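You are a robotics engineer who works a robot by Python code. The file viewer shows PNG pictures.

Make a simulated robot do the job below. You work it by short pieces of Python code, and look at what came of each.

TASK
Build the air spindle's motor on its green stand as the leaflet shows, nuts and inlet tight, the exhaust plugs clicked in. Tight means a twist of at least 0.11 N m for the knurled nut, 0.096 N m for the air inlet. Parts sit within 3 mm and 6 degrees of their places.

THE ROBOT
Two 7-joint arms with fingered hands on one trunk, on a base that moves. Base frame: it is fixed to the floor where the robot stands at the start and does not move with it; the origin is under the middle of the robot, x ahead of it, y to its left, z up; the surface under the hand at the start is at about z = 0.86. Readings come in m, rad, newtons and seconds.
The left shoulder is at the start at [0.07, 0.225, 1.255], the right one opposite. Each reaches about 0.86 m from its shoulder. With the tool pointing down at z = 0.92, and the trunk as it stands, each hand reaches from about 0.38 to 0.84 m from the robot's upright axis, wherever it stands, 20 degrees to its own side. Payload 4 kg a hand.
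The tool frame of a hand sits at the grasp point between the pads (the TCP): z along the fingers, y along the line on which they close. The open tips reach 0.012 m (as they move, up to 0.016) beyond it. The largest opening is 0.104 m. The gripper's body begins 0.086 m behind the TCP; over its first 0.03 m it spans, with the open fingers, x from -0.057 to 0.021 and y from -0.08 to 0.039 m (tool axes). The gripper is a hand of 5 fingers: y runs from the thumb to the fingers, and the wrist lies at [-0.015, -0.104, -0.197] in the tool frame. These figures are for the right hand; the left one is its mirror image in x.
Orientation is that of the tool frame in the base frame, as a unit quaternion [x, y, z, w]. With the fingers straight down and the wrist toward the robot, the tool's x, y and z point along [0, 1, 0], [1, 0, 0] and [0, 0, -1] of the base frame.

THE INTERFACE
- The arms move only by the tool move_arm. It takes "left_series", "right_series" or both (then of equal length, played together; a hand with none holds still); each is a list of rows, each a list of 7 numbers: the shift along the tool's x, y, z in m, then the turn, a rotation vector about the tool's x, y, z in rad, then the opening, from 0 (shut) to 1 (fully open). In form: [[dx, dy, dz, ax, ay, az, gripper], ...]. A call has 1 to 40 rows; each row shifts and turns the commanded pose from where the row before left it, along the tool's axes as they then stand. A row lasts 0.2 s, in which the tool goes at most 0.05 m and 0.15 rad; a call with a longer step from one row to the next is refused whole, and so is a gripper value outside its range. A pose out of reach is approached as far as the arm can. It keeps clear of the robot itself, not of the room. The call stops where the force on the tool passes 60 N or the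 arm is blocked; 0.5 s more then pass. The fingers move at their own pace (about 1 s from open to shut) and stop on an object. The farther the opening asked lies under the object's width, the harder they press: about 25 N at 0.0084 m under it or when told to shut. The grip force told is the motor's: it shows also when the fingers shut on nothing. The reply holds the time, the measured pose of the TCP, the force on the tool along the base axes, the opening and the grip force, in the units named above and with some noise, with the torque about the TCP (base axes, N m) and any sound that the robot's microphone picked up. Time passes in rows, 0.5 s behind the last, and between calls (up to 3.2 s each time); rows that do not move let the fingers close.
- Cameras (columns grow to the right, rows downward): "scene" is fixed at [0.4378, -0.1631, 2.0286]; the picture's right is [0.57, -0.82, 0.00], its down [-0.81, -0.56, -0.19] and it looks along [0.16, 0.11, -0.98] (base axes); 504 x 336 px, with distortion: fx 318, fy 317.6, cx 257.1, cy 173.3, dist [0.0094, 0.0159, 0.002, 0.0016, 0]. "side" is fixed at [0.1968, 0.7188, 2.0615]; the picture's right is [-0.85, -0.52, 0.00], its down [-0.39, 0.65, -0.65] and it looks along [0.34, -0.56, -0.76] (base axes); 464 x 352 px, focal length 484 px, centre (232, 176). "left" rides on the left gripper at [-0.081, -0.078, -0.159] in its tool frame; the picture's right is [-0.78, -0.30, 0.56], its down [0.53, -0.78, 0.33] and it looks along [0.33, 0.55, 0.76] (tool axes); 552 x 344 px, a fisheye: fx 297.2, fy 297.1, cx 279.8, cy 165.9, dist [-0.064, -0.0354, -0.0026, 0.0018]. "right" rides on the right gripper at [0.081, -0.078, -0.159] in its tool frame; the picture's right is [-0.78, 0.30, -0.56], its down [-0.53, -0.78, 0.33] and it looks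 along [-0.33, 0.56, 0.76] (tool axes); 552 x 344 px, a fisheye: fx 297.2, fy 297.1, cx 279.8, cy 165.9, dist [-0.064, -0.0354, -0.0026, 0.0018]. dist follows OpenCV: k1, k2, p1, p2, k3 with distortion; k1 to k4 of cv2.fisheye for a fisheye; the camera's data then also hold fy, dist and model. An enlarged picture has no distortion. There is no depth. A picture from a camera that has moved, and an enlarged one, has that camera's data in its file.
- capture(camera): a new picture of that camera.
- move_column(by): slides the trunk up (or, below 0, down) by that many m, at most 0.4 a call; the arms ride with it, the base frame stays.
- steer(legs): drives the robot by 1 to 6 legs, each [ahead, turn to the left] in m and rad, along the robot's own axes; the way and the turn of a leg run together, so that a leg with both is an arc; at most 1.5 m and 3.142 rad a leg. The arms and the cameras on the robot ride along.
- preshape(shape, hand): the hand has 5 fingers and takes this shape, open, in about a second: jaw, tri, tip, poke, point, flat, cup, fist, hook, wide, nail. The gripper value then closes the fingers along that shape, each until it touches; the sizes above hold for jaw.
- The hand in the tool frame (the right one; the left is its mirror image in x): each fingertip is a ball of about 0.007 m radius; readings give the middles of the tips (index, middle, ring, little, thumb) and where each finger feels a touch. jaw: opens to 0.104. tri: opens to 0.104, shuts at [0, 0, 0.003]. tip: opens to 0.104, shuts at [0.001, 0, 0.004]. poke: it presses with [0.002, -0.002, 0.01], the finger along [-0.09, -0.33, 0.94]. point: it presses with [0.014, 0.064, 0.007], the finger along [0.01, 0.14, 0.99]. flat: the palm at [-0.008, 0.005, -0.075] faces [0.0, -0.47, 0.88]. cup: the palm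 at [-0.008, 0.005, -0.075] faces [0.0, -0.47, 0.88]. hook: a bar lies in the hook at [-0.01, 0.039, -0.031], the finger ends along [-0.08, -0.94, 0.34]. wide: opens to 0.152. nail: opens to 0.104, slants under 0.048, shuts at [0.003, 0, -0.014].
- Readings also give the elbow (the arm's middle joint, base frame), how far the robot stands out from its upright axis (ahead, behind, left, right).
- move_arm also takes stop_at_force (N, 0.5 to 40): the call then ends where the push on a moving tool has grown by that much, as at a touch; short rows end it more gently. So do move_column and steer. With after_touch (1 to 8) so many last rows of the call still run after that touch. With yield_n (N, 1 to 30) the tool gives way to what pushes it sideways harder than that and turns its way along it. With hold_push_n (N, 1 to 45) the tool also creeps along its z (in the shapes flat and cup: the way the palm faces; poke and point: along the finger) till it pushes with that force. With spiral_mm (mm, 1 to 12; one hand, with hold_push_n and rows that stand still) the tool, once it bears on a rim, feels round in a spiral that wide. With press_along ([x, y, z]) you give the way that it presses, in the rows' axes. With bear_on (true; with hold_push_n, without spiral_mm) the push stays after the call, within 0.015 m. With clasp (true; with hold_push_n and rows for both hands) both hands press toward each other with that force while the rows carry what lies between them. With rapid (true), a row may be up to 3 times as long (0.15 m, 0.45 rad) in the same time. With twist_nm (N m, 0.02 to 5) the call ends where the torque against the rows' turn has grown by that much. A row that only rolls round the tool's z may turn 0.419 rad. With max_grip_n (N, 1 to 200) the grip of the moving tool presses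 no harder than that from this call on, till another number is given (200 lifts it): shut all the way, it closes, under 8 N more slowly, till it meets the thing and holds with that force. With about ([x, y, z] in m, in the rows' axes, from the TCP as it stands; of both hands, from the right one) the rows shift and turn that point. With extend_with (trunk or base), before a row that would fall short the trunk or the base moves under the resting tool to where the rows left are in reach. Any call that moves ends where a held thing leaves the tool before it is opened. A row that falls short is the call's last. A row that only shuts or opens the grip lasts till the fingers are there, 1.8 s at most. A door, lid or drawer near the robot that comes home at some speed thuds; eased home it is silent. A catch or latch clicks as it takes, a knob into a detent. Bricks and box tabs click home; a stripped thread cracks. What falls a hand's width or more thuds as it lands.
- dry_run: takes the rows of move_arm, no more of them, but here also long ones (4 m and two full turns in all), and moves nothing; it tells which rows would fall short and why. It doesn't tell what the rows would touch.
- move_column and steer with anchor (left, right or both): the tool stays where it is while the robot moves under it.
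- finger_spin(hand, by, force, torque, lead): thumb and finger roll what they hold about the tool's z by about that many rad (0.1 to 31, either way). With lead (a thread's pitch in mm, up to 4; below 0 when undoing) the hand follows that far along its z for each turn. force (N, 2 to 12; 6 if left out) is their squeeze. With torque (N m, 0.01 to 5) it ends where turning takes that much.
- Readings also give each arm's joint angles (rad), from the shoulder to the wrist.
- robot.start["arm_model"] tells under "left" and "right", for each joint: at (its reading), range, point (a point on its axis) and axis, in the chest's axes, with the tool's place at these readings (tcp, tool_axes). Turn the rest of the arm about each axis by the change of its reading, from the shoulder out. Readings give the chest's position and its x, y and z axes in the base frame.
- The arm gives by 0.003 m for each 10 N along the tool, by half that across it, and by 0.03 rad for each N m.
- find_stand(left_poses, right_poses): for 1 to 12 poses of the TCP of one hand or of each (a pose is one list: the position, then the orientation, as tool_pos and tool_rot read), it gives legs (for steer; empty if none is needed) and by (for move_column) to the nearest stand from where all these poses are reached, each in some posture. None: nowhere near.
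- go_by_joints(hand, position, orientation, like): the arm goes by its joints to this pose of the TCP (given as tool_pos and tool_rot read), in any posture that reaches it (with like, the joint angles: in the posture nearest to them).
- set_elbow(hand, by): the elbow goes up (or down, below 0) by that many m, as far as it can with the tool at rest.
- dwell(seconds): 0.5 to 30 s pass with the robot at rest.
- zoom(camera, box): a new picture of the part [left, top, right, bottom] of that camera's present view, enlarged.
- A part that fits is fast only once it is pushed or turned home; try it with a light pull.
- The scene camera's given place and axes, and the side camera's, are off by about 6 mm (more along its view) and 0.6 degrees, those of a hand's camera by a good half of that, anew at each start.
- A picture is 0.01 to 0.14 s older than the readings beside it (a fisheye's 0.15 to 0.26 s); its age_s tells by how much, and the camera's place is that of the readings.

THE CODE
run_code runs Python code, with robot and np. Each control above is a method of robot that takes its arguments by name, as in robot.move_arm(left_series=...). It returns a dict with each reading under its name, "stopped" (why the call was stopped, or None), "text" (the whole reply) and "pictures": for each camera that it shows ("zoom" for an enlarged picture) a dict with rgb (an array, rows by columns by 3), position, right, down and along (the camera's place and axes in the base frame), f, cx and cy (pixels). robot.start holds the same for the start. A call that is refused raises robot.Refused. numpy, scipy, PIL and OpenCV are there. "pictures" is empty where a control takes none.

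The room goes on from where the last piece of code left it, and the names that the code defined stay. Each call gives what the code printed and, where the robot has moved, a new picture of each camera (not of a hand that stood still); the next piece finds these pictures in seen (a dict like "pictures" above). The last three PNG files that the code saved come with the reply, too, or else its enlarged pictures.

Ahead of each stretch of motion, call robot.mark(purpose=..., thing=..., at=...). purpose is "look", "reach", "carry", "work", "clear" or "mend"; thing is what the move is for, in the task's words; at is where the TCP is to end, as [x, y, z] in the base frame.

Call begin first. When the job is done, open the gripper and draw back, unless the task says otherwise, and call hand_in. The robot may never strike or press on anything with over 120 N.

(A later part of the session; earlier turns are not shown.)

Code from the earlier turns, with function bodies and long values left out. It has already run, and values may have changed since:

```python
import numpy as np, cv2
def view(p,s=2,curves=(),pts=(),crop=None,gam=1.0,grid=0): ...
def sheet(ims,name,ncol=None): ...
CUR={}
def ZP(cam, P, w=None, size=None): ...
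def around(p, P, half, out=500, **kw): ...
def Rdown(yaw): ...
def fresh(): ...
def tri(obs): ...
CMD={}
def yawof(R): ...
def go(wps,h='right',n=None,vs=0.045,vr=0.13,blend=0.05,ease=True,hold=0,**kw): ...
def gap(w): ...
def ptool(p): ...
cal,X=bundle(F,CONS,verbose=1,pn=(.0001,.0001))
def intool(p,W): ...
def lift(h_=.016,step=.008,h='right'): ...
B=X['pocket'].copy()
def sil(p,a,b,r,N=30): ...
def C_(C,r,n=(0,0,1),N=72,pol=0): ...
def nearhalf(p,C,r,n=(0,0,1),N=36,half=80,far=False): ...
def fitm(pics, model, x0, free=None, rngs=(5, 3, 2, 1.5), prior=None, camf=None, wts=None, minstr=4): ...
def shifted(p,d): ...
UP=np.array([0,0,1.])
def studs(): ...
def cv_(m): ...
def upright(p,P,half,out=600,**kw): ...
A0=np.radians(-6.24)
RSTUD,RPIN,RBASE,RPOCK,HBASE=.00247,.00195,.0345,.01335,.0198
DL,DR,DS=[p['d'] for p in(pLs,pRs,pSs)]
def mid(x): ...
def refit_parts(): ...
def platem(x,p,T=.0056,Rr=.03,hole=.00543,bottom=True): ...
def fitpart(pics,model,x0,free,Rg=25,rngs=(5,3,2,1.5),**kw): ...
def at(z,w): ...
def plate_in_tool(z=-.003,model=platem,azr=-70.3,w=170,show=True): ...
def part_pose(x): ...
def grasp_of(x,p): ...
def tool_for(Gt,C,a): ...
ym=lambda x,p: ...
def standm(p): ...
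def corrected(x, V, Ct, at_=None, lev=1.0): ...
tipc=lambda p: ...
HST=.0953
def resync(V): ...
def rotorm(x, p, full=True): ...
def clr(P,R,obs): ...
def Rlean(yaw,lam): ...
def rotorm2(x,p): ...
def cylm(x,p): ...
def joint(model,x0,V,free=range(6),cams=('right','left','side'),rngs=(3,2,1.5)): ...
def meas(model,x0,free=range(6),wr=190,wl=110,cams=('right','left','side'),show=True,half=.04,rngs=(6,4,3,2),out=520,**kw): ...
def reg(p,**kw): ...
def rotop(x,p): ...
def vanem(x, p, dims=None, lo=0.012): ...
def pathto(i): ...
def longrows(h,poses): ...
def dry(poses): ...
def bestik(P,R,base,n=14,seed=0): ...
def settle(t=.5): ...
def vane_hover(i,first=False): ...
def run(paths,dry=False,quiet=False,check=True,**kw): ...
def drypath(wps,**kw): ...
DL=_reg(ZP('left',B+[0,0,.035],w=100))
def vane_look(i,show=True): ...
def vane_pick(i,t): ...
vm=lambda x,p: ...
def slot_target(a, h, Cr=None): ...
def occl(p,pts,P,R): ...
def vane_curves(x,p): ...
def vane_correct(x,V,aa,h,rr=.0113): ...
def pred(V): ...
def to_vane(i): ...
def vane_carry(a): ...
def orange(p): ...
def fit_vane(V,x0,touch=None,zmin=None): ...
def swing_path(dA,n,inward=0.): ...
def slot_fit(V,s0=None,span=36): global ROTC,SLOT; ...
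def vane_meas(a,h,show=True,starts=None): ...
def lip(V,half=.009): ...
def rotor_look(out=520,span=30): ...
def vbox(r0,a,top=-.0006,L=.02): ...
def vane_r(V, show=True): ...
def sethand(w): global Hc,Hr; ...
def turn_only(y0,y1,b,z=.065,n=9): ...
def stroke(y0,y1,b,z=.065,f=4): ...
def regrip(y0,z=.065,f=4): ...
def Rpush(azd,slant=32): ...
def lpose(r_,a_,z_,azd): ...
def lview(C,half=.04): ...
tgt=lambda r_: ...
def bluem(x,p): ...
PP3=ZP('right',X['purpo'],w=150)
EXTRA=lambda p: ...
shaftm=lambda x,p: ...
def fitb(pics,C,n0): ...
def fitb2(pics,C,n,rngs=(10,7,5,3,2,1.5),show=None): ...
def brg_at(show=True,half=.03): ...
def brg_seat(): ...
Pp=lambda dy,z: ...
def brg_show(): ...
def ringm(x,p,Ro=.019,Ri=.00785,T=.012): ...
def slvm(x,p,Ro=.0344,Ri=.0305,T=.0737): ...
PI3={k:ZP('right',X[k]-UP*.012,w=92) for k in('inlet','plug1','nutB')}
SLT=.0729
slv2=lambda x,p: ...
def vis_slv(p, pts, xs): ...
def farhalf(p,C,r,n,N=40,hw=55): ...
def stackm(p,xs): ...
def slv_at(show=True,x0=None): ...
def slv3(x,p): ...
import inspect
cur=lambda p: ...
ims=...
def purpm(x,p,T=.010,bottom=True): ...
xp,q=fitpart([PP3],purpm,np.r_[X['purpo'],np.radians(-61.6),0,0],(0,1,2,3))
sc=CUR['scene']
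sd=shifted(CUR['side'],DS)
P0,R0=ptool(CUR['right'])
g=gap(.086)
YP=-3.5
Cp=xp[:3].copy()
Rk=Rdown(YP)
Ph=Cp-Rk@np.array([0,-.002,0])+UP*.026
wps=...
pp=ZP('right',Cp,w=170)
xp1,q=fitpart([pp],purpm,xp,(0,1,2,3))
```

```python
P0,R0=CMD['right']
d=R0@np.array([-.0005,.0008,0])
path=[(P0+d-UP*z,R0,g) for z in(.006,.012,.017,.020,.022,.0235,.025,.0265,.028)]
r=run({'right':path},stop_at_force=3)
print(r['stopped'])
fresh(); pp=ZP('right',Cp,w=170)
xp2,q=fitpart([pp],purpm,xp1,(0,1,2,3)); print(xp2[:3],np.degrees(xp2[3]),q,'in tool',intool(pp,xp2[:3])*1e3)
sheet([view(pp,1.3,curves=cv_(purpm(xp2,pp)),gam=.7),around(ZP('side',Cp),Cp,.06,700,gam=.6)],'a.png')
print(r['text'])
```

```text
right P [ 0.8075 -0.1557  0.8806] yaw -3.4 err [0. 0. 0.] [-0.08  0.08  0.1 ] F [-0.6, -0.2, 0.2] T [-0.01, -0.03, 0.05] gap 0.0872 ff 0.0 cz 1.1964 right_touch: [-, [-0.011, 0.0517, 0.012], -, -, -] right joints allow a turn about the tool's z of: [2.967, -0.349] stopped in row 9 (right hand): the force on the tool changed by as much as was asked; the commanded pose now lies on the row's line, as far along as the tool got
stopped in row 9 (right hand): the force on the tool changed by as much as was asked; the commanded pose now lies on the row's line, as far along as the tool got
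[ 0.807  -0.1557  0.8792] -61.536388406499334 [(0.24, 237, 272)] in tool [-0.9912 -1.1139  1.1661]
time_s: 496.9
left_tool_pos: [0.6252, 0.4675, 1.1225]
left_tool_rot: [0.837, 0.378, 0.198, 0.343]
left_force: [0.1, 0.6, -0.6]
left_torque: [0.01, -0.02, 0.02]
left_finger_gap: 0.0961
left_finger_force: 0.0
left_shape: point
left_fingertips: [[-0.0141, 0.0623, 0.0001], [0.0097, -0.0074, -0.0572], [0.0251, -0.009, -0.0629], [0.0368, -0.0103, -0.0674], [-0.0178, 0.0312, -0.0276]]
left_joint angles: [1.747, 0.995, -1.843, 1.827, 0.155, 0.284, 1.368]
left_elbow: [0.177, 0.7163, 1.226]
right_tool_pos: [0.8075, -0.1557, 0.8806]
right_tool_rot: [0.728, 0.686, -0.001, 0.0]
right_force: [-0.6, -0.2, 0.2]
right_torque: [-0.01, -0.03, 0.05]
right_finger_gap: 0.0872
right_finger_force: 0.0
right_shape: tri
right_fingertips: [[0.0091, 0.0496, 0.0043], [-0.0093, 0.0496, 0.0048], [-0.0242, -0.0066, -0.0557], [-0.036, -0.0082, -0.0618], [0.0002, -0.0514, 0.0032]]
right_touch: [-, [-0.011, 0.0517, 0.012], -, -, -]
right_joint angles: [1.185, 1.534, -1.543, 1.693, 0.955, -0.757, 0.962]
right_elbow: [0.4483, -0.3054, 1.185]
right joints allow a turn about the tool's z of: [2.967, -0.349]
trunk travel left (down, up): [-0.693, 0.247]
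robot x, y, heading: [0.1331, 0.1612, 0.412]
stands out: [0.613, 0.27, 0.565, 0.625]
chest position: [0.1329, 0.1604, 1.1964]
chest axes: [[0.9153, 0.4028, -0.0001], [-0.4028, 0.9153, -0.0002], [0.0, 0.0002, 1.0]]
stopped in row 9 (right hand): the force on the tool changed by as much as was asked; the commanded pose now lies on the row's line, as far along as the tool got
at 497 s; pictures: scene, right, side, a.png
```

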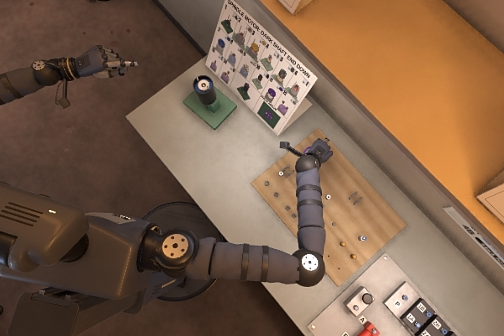

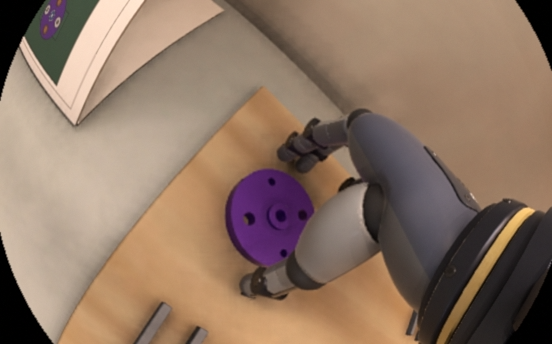

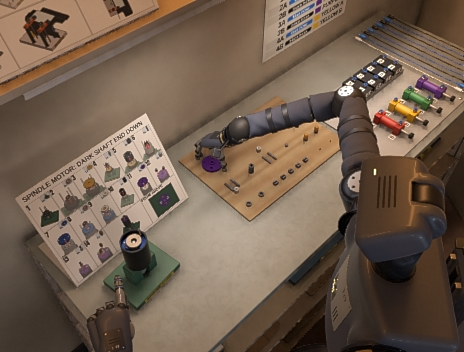

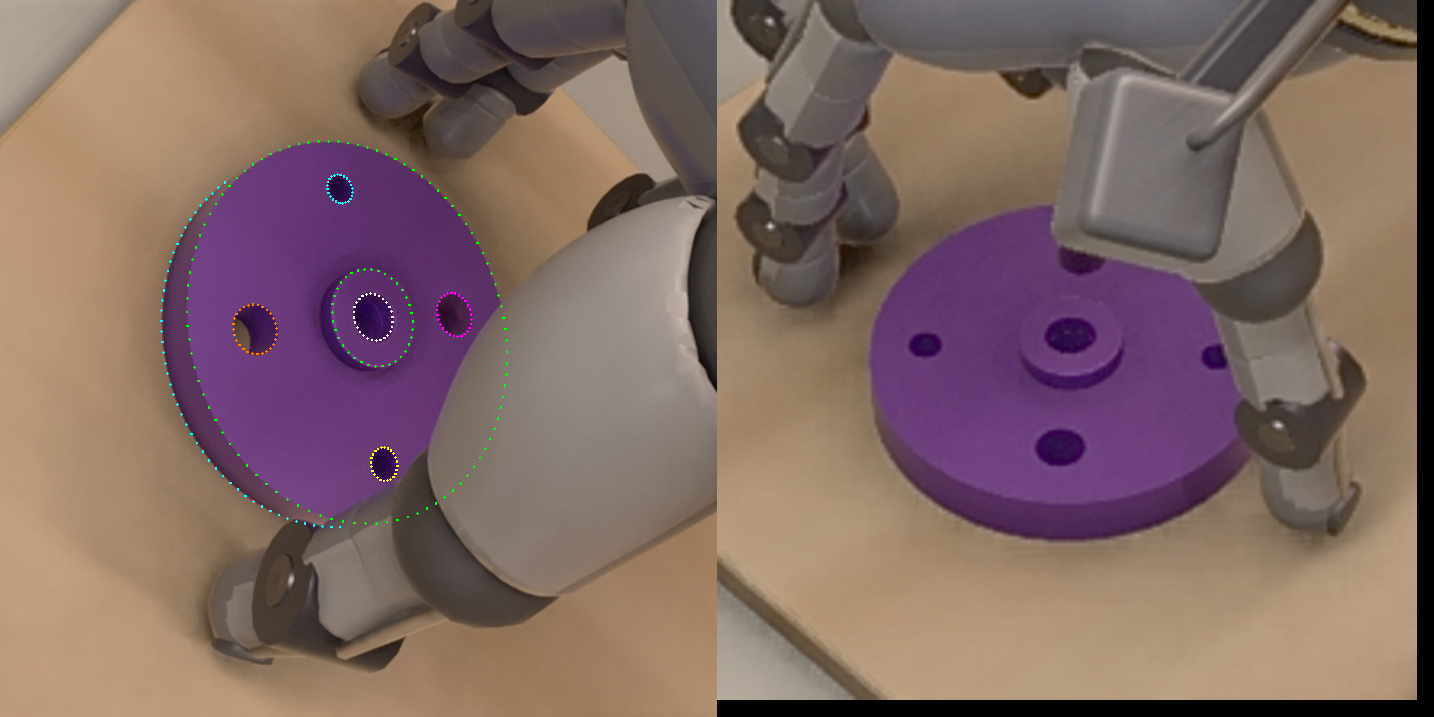

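```python
P0,R0=CMD['right']
r=run({'right':[(P0,R0,0.0)]*2},max_grip_n=18)
print(r['right_fingertips'])
robot.mark(purpose='carry',thing='purple cap',at=list(np.round(B+UP*.084,4)))
r=run({'right':lift(.016)+[(P0+UP*.016,R0,0.0)]*2})
print(r['right_fingertips'])
xq,pq=plate_in_tool(.001,purpm,azr=-58.1)
```

```text
right P [ 0.8073 -0.156   0.8808] yaw -3.6 err [-0.2 -0.3  0.2] [-0.32  0.01 -0.06] F [1.0, -0.1, 1.4] T [0.0, 0.01, 0.02] gap 0.0619 ff 17.9 cz 1.1965 right_mean force: [1.03, -0.01, 1.52] right_touch: [[0.0064, 0.0317, 0.0051], [-0.0089, 0.0317, 0.0034], -, -, [0.0, -0.0354, 0.002]] right joints allow a turn about the tool's z of: [2.967, -0.349]
[[0.0087, 0.0359, 0.0047], [-0.0085, 0.0354, 0.0038], [-0.0243, -0.0071, -0.0597], [-0.036, -0.0082, -0.0656], [-0.0001, -0.0405, 0.0031]]
right P [ 0.8072 -0.1567  0.8968] yaw -3.6 err [-0.3 -1.   0.2] [-0.16  0.17 -0.06] F [0.0, -0.2, -1.3] T [-0.03, -0.03, -0.03] gap 0.062 ff 18.0 cz 1.1965 right_mean force: [-0.21, -0.01, -1.1] right_touch: [[0.0068, 0.0309, 0.0039], [-0.0091, 0.032, 0.0036], -, -, [-0.0002, -0.0362, 0.003]] right joints allow a turn about the tool's z of: [2.967, -2.269]
[[0.0084, 0.0348, 0.0037], [-0.0085, 0.0354, 0.0038], [-0.0246, -0.0061, -0.065], [-0.0362, -0.006, -0.0697], [-0.0002, -0.0408, 0.0029]]
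[(0.25, 215, 245)] in tool [-1.0224 -2.0761  1.1017] n [ 0.0085  0.001  -1.    ] az rel -58.80
at 500 s; pictures: scene, right, side, a.png
```

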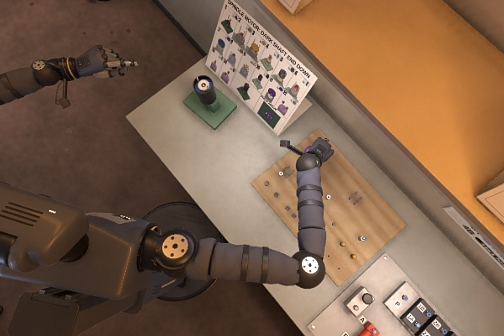

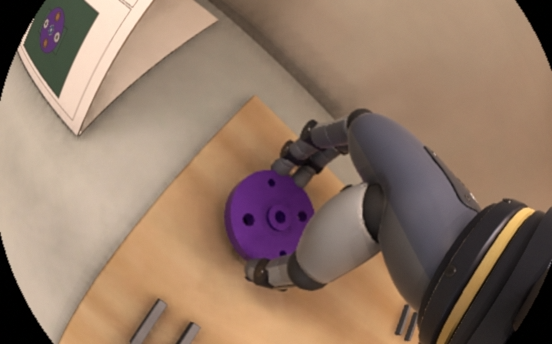

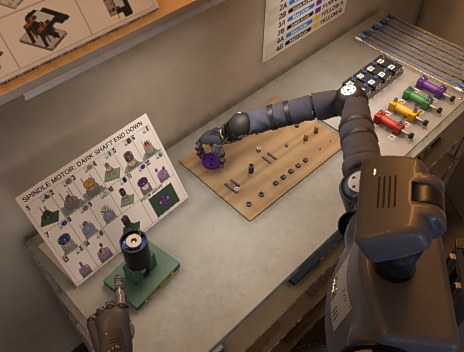

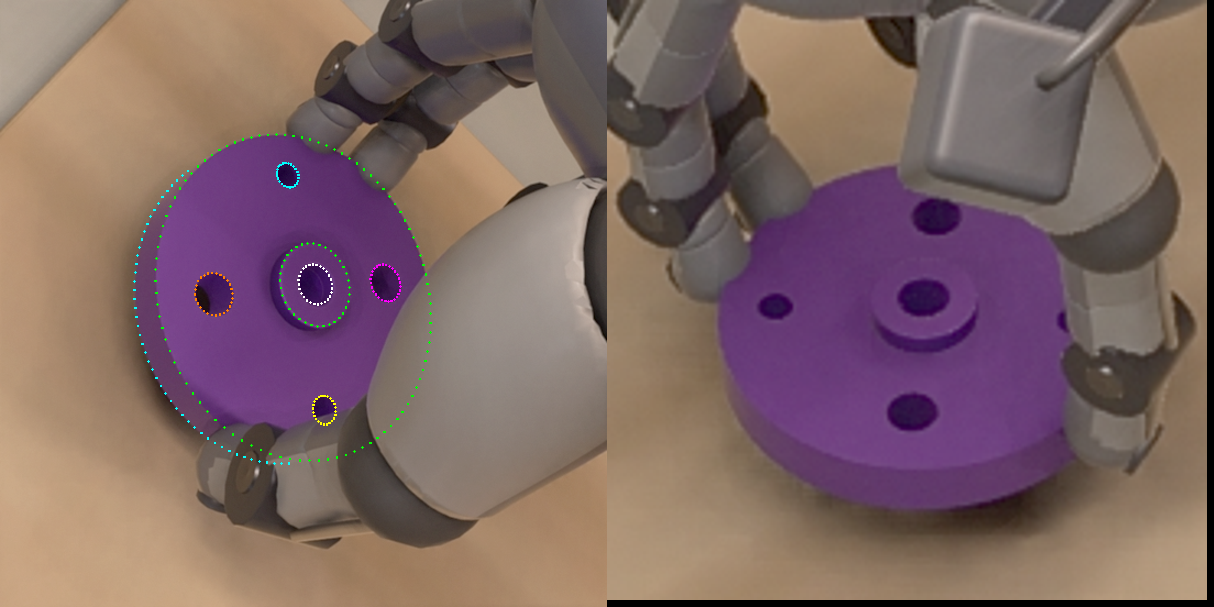

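```python
Gp=grasp_of(xq,pq)
fresh()
VL=shifted(ZP('left',B+UP*.04,w=150),DL); VS=shifted(ZP('side',B+UP*.04,w=80),DS)
def fixedm(p):
    o=[]
    for s in studs(): o+=sil(p,s+UP*.08,s+UP*.094,.00235,10)
    o+=[nearhalf(p,B-UP*HBASE,RBASE)]+sil(p,B-UP*.018,B-UP*.002,RBASE,10)
    return o
def slvm(x,p):
    C=x[:3]; return [C_(C,.0344,N=72),C_(C,.0305,N=72)]+sil(p,C-UP*.003,C-UP*.065,.0344,24)
camf=lambda xx,p: shifted(p,xx[3:6]) if p['cam']=='left' else p
xx,q=fitm([VL,VS],lambda xx,p:slvm(xx[:3],p)+fixedm(p),np.r_[B+UP*SLT,0,0,0],rngs=(6,4,3,2,1.5),camf=camf,prior=lambda xx:xx[3:]/.002*.5)
print(q,(xx[:3]-B)*1e3,xx[3:]*1e3)
VL=camf(xx,VL)
sheet([upright(VL,B+UP*.04,.07,750,curves=cv_(slvm(xx,VL)+fixedm(VL)),gam=.55),around(VS,B+UP*.04,.07,750,curves=cv_(slvm(xx,VS)+fixedm(VS)),gam=.55)],'a.png')
```

```text
[(0.2, 213, 242), (0.2, 251, 268)] [-1.3444  0.6799 74.5797] [-2.6397  0.8436  2.1753]
at 500 s; pictures: a.png
```

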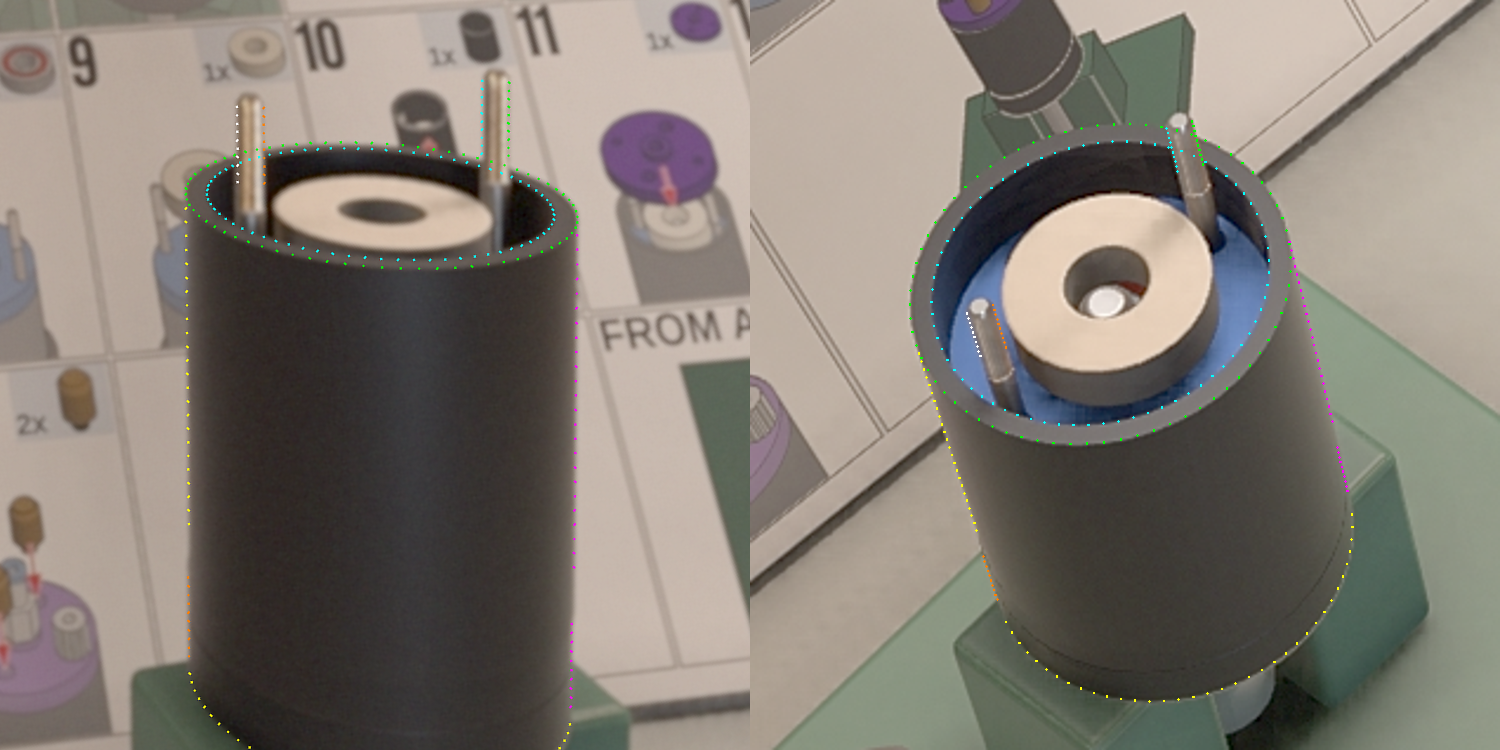

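```python
VL=shifted(ZP('left',B+UP*.03,w=190),DL)
def studtip(p,s):
    # silhouette of the chamfered tip: far half of the top face
    return [nearhalf(p,s+UP*HST,.0016,N=8,half=60,far=True)]
def fixedm(p):
    o=[]
    for s in studs(): o+=sil(p,s+UP*.08,s+UP*.094,.00235,10)+studtip(p,s)
    o+=[nearhalf(p,B-UP*HBASE,RBASE)]+sil(p,B-UP*.018,B-UP*.002,RBASE,10)
    return o
xx,q=fitm([VL,VS],lambda xx,p:slvm(xx[:3],p)+fixedm(p),np.r_[B+UP*SLT,0,0,0],rngs=(6,4,3,2,1.5),camf=camf,prior=lambda xx:xx[3:]/.002*.5)
print(q,(xx[:3]-B)*1e3,xx[3:]*1e3)
VL2=camf(xx,VL)
sheet([upright(VL2,B+UP*.03,.08,900,curves=cv_(slvm(xx,VL2)+fixedm(VL2)),gam=.55),around(VS,B+UP*.04,.07,750,curves=cv_(slvm(xx,VS)+fixedm(VS)),gam=.55)],'a.png')
```

```text
[(0.18, 211, 248), (0.2, 264, 284)] [-1.7071  0.9583 75.2276] [-4.1325  1.9745  3.4846]
at 500 s; pictures: a.png
```

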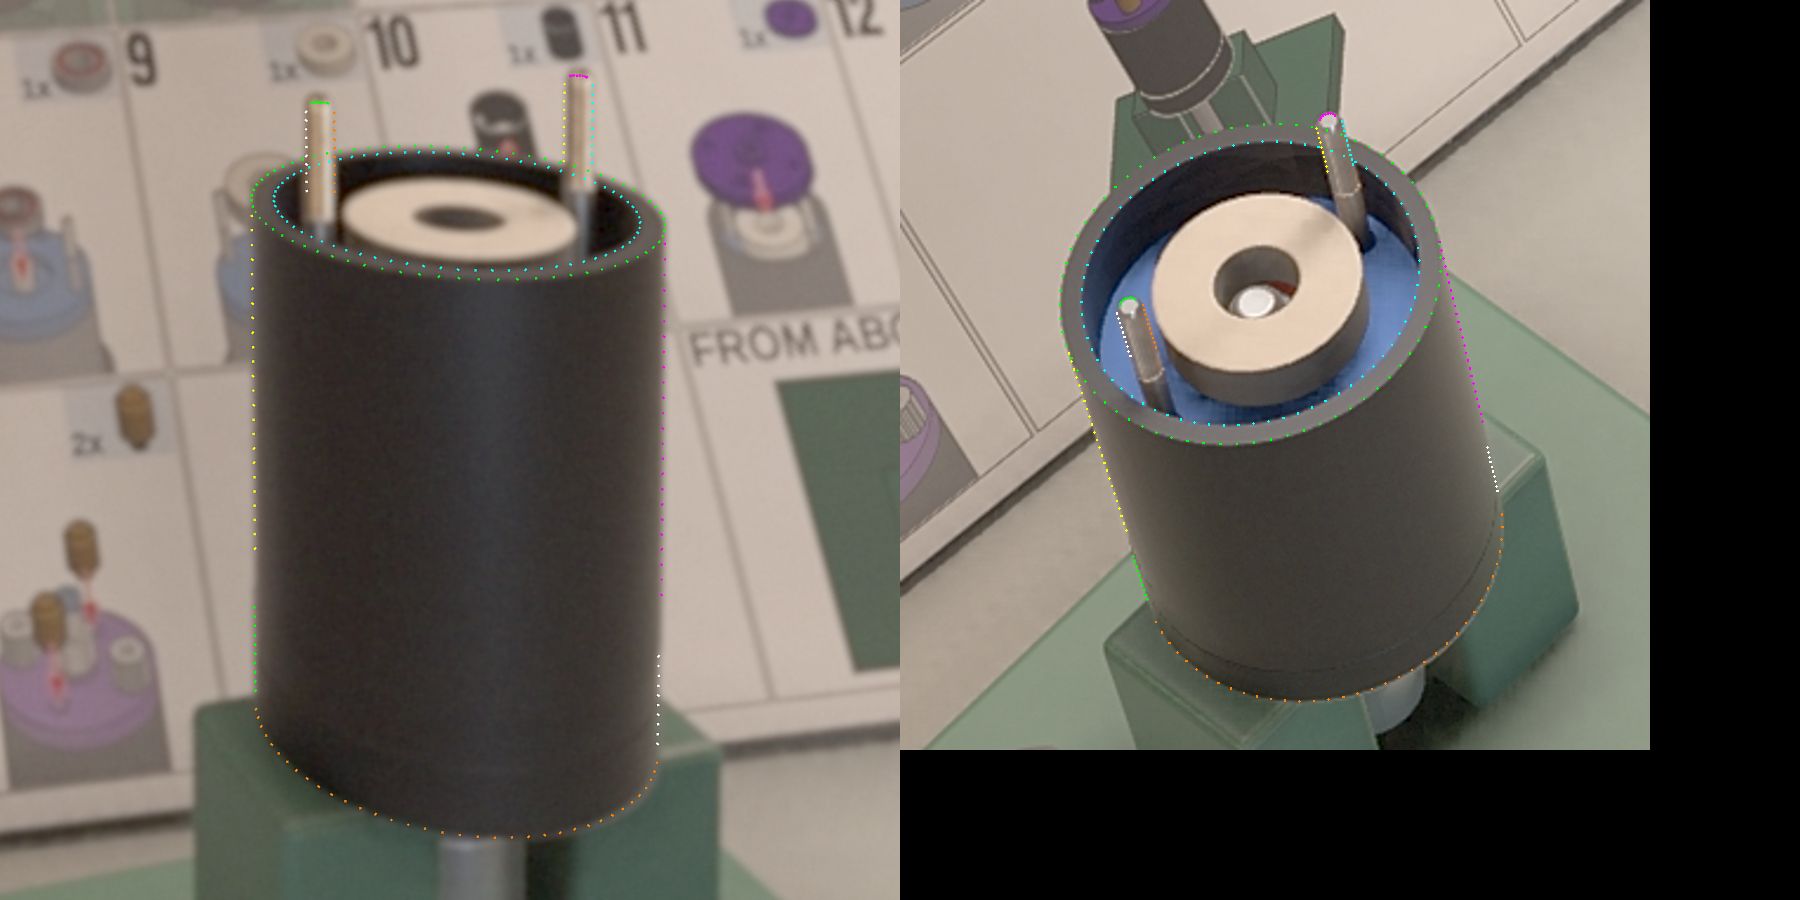

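```python
fresh()
VLs=[shifted(ZP('left',B+UP*.075,w=100),DL),shifted(ZP('left',B+UP*.0,w=110),DL)]
print([np.round(p['position']*1e3,2) for p in VLs], DL*1e3)
def mod(xx,p):
    C=xx[:3]; Ro,Ri=xx[6:8]; S=xx[8:11]
    o=[C_(C,Ro,N=72),C_(C,Ri,N=72)]+sil(p,C-UP*.003,C-UP*.065,Ro,24)
    o+=[nearhalf(p,S,.019,N=30,half=80,far=True),C_(S,.00785,N=30)]
    for s in studs(): o+=sil(p,s+UP*.08,s+UP*.093,.00235,10)+[nearhalf(p,s+UP*xx[11],.0016,N=10,half=60,far=True)]
    o+=[nearhalf(p,B-UP*xx[12],RBASE)]+sil(p,B-UP*.018,B-UP*.002,RBASE,10)
    return o
x0=np.r_[B+UP*SLT,0,0,0,.0345,.0305,B+[.00036,-.00145,.0703],HST,HBASE]
xx,q=fitm(VLs+[VS],mod,x0,free=range(11),rngs=(8,6,4,3,2,1.5),camf=camf,prior=lambda xx:xx[3:6]/.002*.5)
print(q,(xx[:3]-B)*1e3,xx[3:8]*1e3,(xx[8:11]-B)*1e3)
V2=[camf(xx,p) for p in VLs]
sheet([upright(V2[0],B+UP*.075,.04,620,curves=cv_(mod(xx,V2[0])),gam=.55),upright(V2[1],B,.045,620,curves=cv_(mod(xx,V2[1])),gam=.55),around(VS,B+UP*.075,.04,620,curves=cv_(mod(xx,VS)),gam=.55)],'a.png')
```

```text
[array([ 445.96,  511.55, 1166.34]), array([ 445.96,  511.55, 1166.34])] [ 4.5629 -0.5494 -2.4614]
[(0.24, 270, 282), (0.22, 287, 329), (0.21, 333, 350)] [-0.7403  0.2246 73.5143] [-1.364  -0.121   0.6614 34.3866 30.4524] [-0.2821 -1.3228 71.064 ]
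at 500 s; pictures: a.png
```

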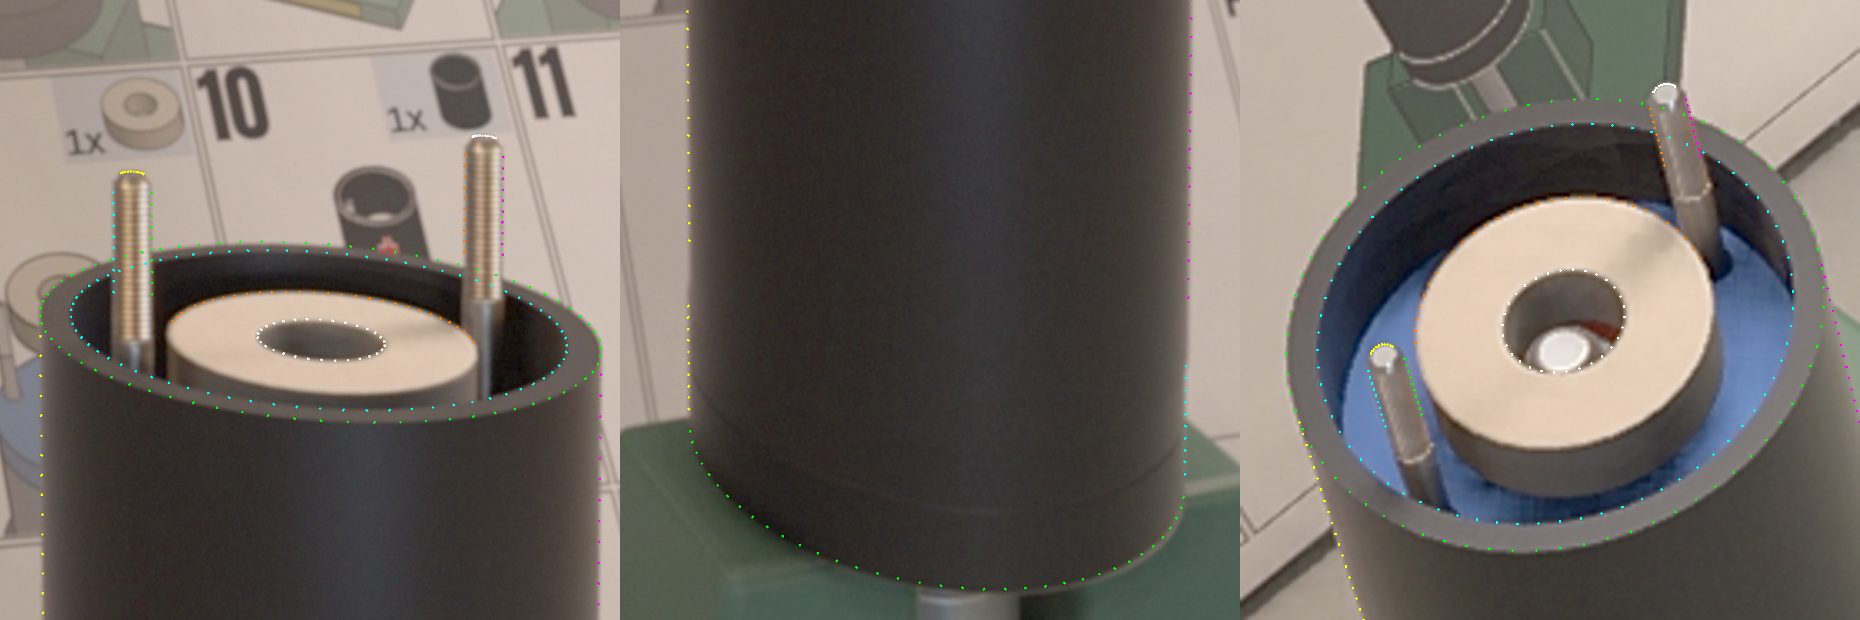

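```python
CS=B+np.array([-.0005,.0001,.0731]); LEVEL=.073
def standm(p):
    o=[]
    if LEVEL<.09:
        for s in studs(): o+=sil(p,s+UP*max(.08,LEVEL+.002),s+UP*.093,.00235,10)
    o+=[nearhalf(p,B-UP*HBASE,RBASE)]
    return o+EXTRA(p)
EXTRA=lambda p:[nearhalf(p,CS,.0344,N=40,half=85),nearhalf(p,CS,.03045,N=36,half=70)]+sil(p,CS-UP*.004,CS-UP*.068,.0344,24)
Pt,Rt=tool_for(Gp,B+UP*.110,A0); print(Pt,yawof(Rt))
fresh(); CMD['right']=ptool(CUR['right']); P0,R0=CMD['right']
wps=[(P0+UP*.05+[-.005,0,0],R0,0.0),(np.array([.76,-.08,1.06]),Rdown(10),0.0),(np.array([.745,.17,1.11]),Rdown(42),0.0),(Pt+UP*.025,Rt,0.0),(Pt,Rt,0.0)]
r=go(wps,hold=3,blend=.04,vs=.04)
C=Pt+Rt@Gp[0]
x,V=meas(purpm,np.r_[C,A0,0,0],wr=200,wl=120,half=.05)
```

```text
[0.7494 0.2854 1.076 ] 52.56313490299654
right P [0.7506 0.2855 1.0776] yaw 52.5 err [1.2 0.1 1.6] [ 0.13 -0.03 -0.01] F [0.0, 0.3, -0.3] T [0.01, 0.02, 0.01] gap 0.0607 ff 17.8 cz 1.197 right_mean force: [0.29, 0.28, -1.12] right_touch: [[0.0085, 0.0292, 0.0034], [-0.0092, 0.0315, 0.0039], -, -, [-0.001, -0.0349, 0.0028]] right joints allow a turn about the tool's z of: [2.618, -1.745]
[0.32, 0.27, 0.33, 0.25, 0.28] [ 0.3  0.1 -0.7  0.2 -0.1 -0.1] C-B [  4.31  -1.72 108.25] daz -2.26 tilt [ 1.4  -0.73]
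at 504 s; pictures: scene, right, side, a.png
```

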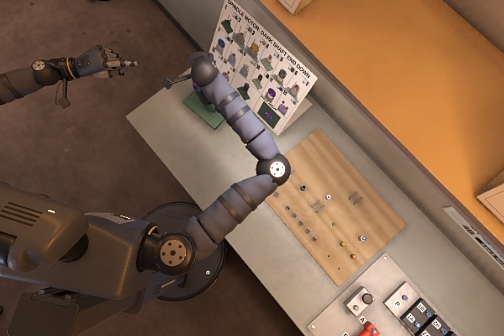

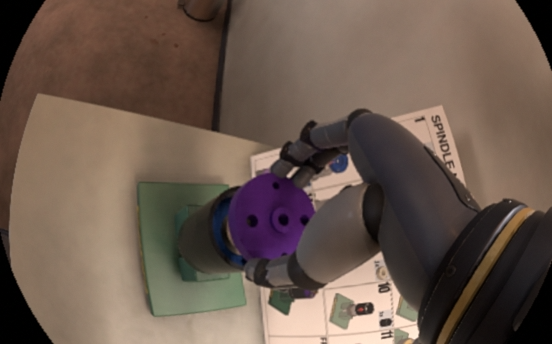

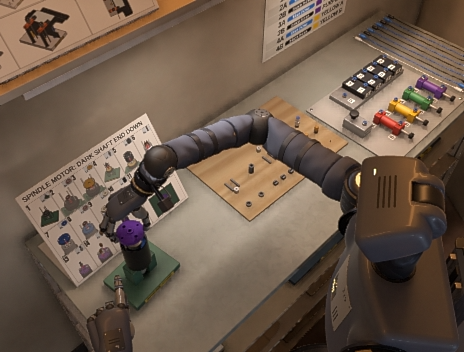

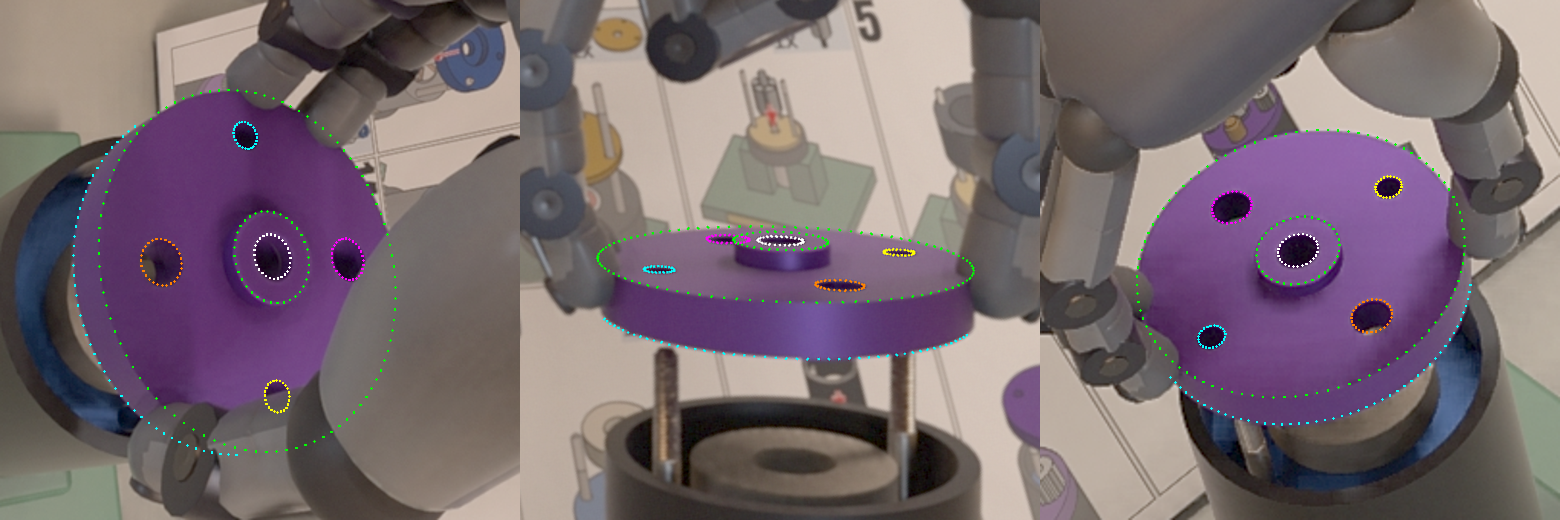

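```python
print(intool(V['right'],x[:3])*1e3)
resync(V); P1,R1=corrected(x,V,B+UP*.1078,A0)
r=go([(P1,R1,0.0)],n=3,hold=2)
x,V=meas(purpm,np.r_[B+UP*.1078,A0,0,0],wr=200,wl=120,half=.05); print(intool(V['right'],x[:3])*1e3)
```

```text
[-4.5393 -1.6782  2.6612]
right P [0.745  0.2875 1.0771] yaw 54.7 err [-1.2  0.3  1.8] [-0.01  0.09 -0.14] F [0.3, 0.1, -0.8] T [-0.01, -0.01, 0.02] gap 0.0607 ff 18.4 cz 1.197 right_mean force: [-0.2, 0.58, -1.06] right_touch: [[0.0078, 0.0304, 0.0041], [-0.0094, 0.0319, 0.0035], -, -, [-0.001, -0.035, 0.0026]] right joints allow a turn about the tool's z of: [2.793, -1.92]
[0.24, 0.27, 0.31, 0.25, 0.16] [ 0.1  0.1 -0.3 -0.2  0.1  0.1] C-B [ -1.3   -0.39 107.68] daz -0.23 tilt [ 0.14 -0.05]
[-4.3662 -1.9632  2.2604]
at 505 s; pictures: scene, right, side, a.png
```

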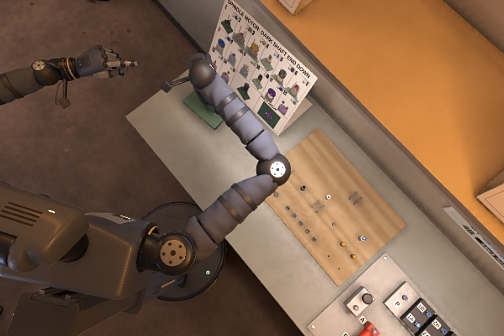

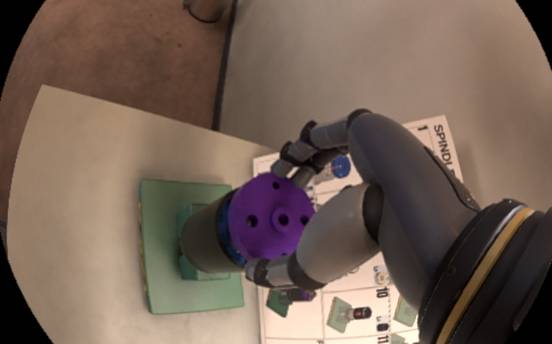

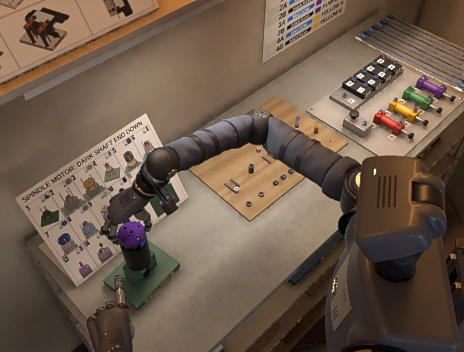

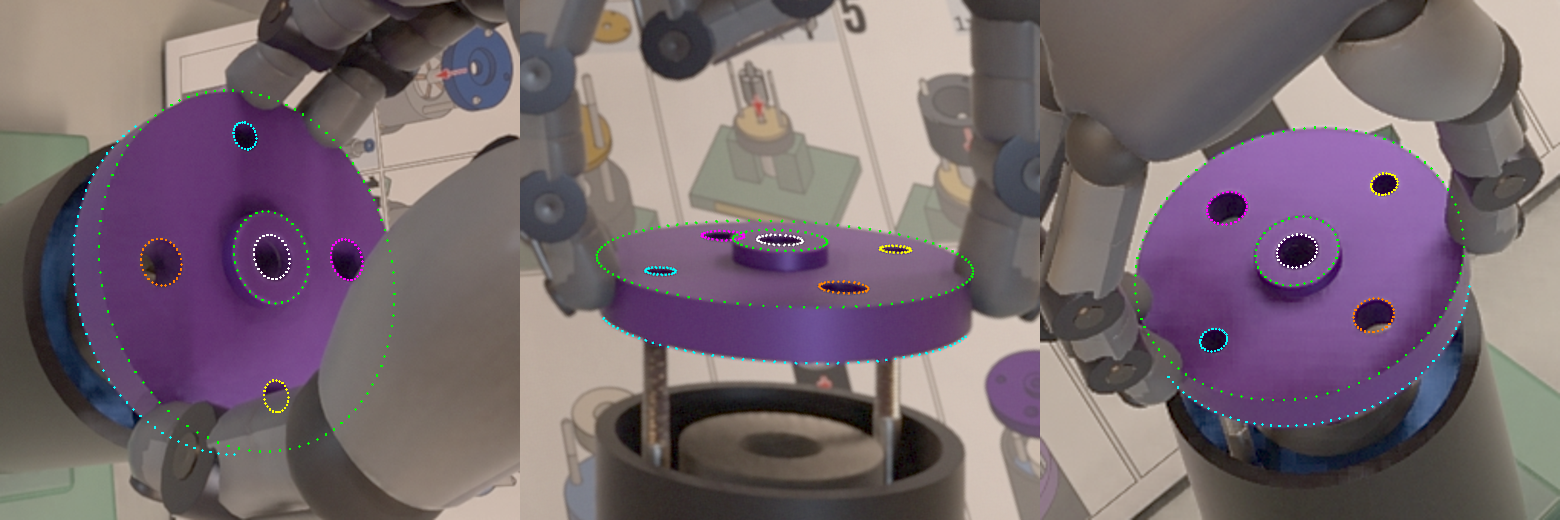

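```python
P1,R1=corrected(x,V,B+UP*.1065,A0)
r=go([(P1,R1,0.0)],n=2,hold=2)
x,V=meas(purpm,np.r_[B+UP*.1065,A0,0,0],wr=200,wl=120,half=.05); print(intool(V['right'],x[:3])*1e3)
```

```text
right P [0.7467 0.2884 1.0752] yaw 54.7 err [-0.8  0.9  1.1] [ 0.04  0.23 -0.37] F [0.1, 0.0, -0.6] T [0.0, -0.04, -0.03] gap 0.0607 ff 17.6 cz 1.197 right_mean force: [-0.22, 0.11, -1.0] right_touch: [[0.0076, 0.0301, 0.0041], [-0.0086, 0.0316, 0.004], -, -, [-0.0016, -0.0347, 0.0032]] right joints allow a turn about the tool's z of: [2.793, -1.745]
[0.22, 0.27, 0.22, 0.21, 0.17] [ 0.1  0.  -0.2 -0.4  0.3  0.2] C-B [  0.15   0.48 105.89] daz -0.29 tilt [0.01 0.05]
[-4.4235 -1.9739  2.318 ]
at 506 s; pictures: scene, side, a.png
```

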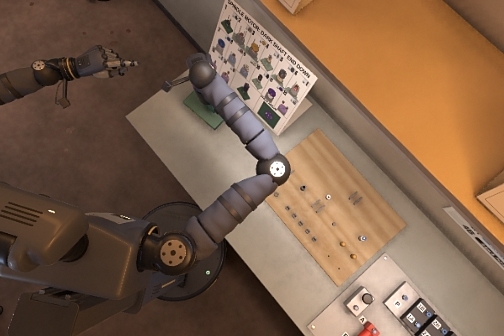

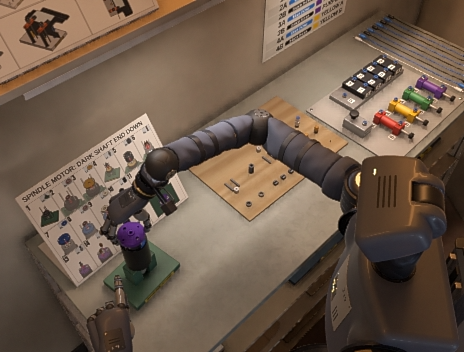

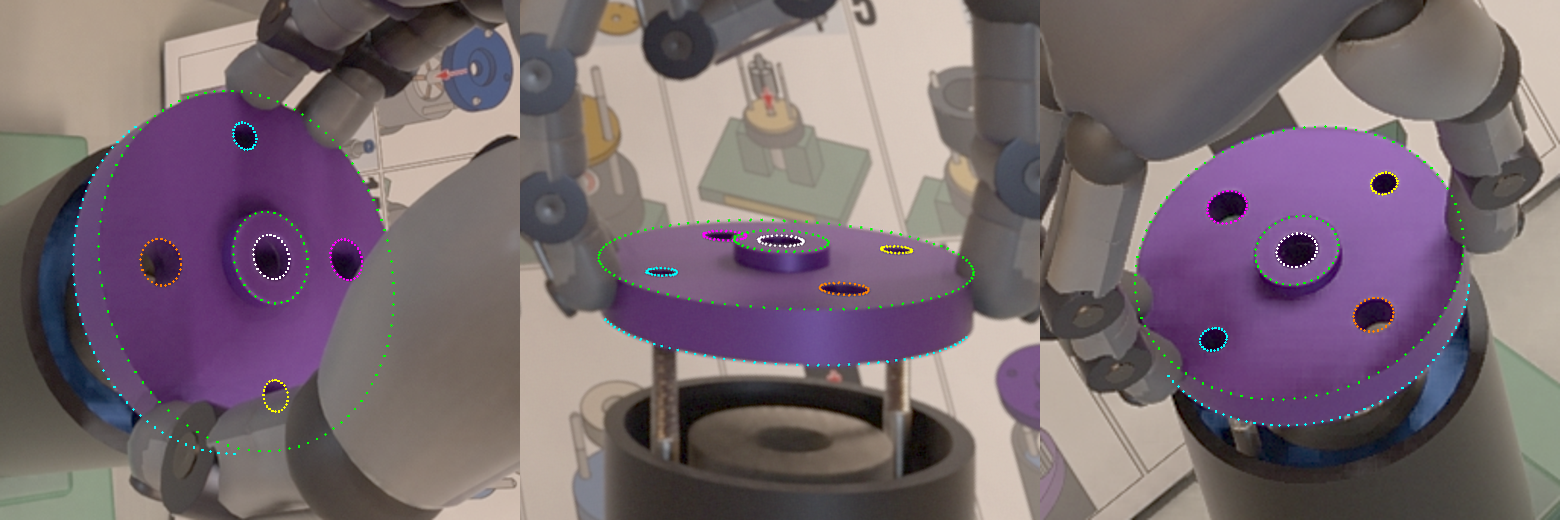

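```python
P0,R0=CMD['right']; P1=P0+np.array([-.0001,-.0004,0])
ds=[.001,.002,.003,.004,.006,.009,.012,.015,.018,.020,.0215,.023,.0245,.026]
r=run({'right':[(P1-UP*d,R0,0.0) for d in ds]},stop_at_force=3.5)
fresh(); P,R=ptool(CUR['right']); C=P+R@np.array([-.0044,-.002,.0023]); print((C-B)*1e3)
x,V=meas(purpm,np.r_[C,A0,0,0],wr=200,wl=120,half=.05); print(intool(V['right'],x[:3])*1e3)
```

```text
right P [0.7464 0.2886 1.052 ] yaw 54.7 err [0. 0. 0.] [ 0.04  0.23 -0.37] F [-0.8, 0.7, 1.5] T [0.02, -0.03, 0.03] gap 0.0607 ff 17.7 cz 1.197 right_touch: [[0.0085, 0.0303, 0.0038], [-0.0093, 0.0318, 0.0043], -, -, [-0.0009, -0.0355, 0.0028]] right joints allow a turn about the tool's z of: [2.793, -1.92] stopped in row 14 (right hand): the force on the tool changed by as much as was asked; the commanded pose now lies on the row's line, as far along as the tool got
[ 0.5726  0.4384 84.1228]
[0.56, 0.23, 0.19, 0.31, 0.2] [-0.2 -0.1  0.5  0.4 -0.3 -0.8] C-B [-0.32  0.61 83.94] daz -0.33 tilt [ 0.27 -0.04]
[-4.09   -1.9091  0.3481]
at 510 s; pictures: scene, right, side, a.png
```

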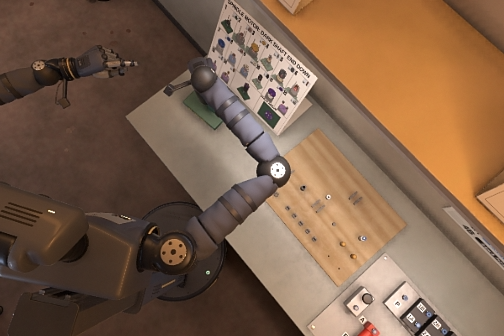

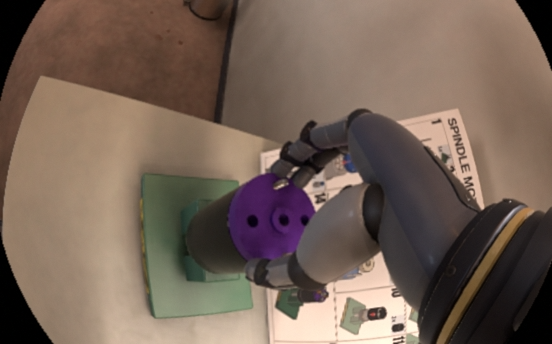

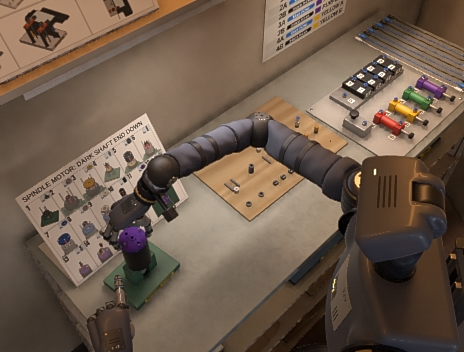

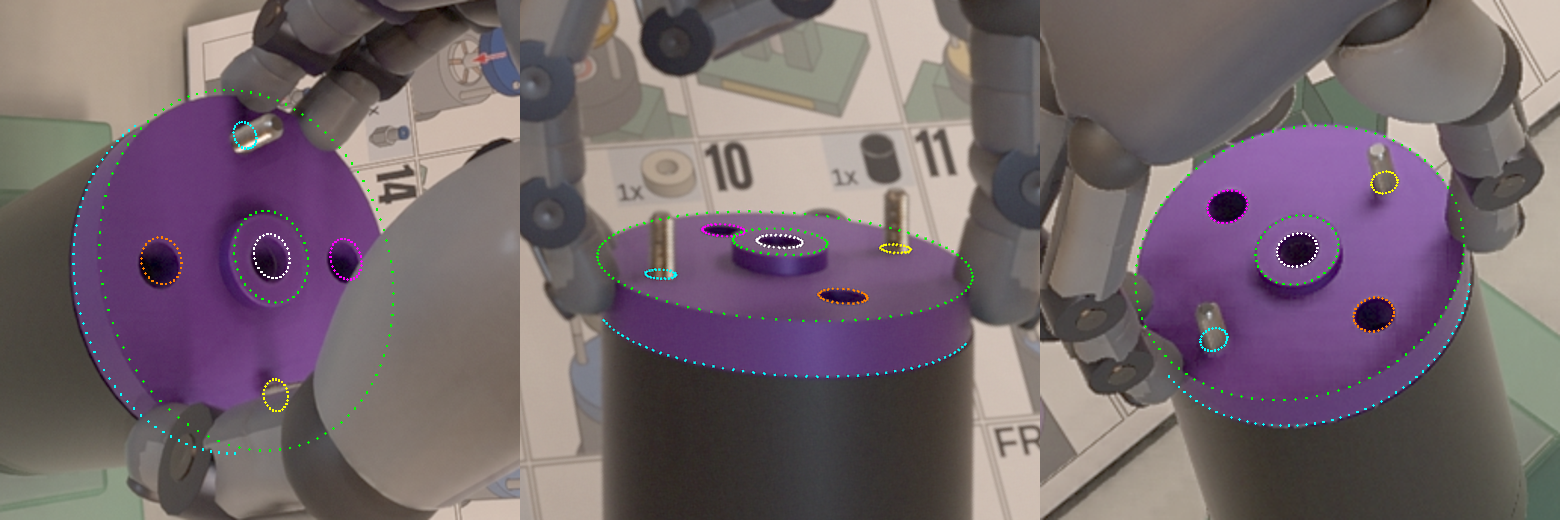

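```python
a=robot.zoom(camera='side',box=[40,160,200,290])['pictures']['zoom']
b=robot.zoom(camera='scene',box=[235,60,325,140])['pictures']['zoom']
from PIL import Image
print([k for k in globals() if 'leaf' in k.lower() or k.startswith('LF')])
fresh()
print(CUR['left']['rgb'].shape)
sheet([view(CUR['left'],2)],'b.png')
Image.fromarray(np.asarray(b['rgb'],np.uint8)).resize((1000,int(1000*b['rgb'].shape[0]/b['rgb'].shape[1]))).save('a.png')
```

```text
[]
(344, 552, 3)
at 510 s; pictures: b.png, a.png
```

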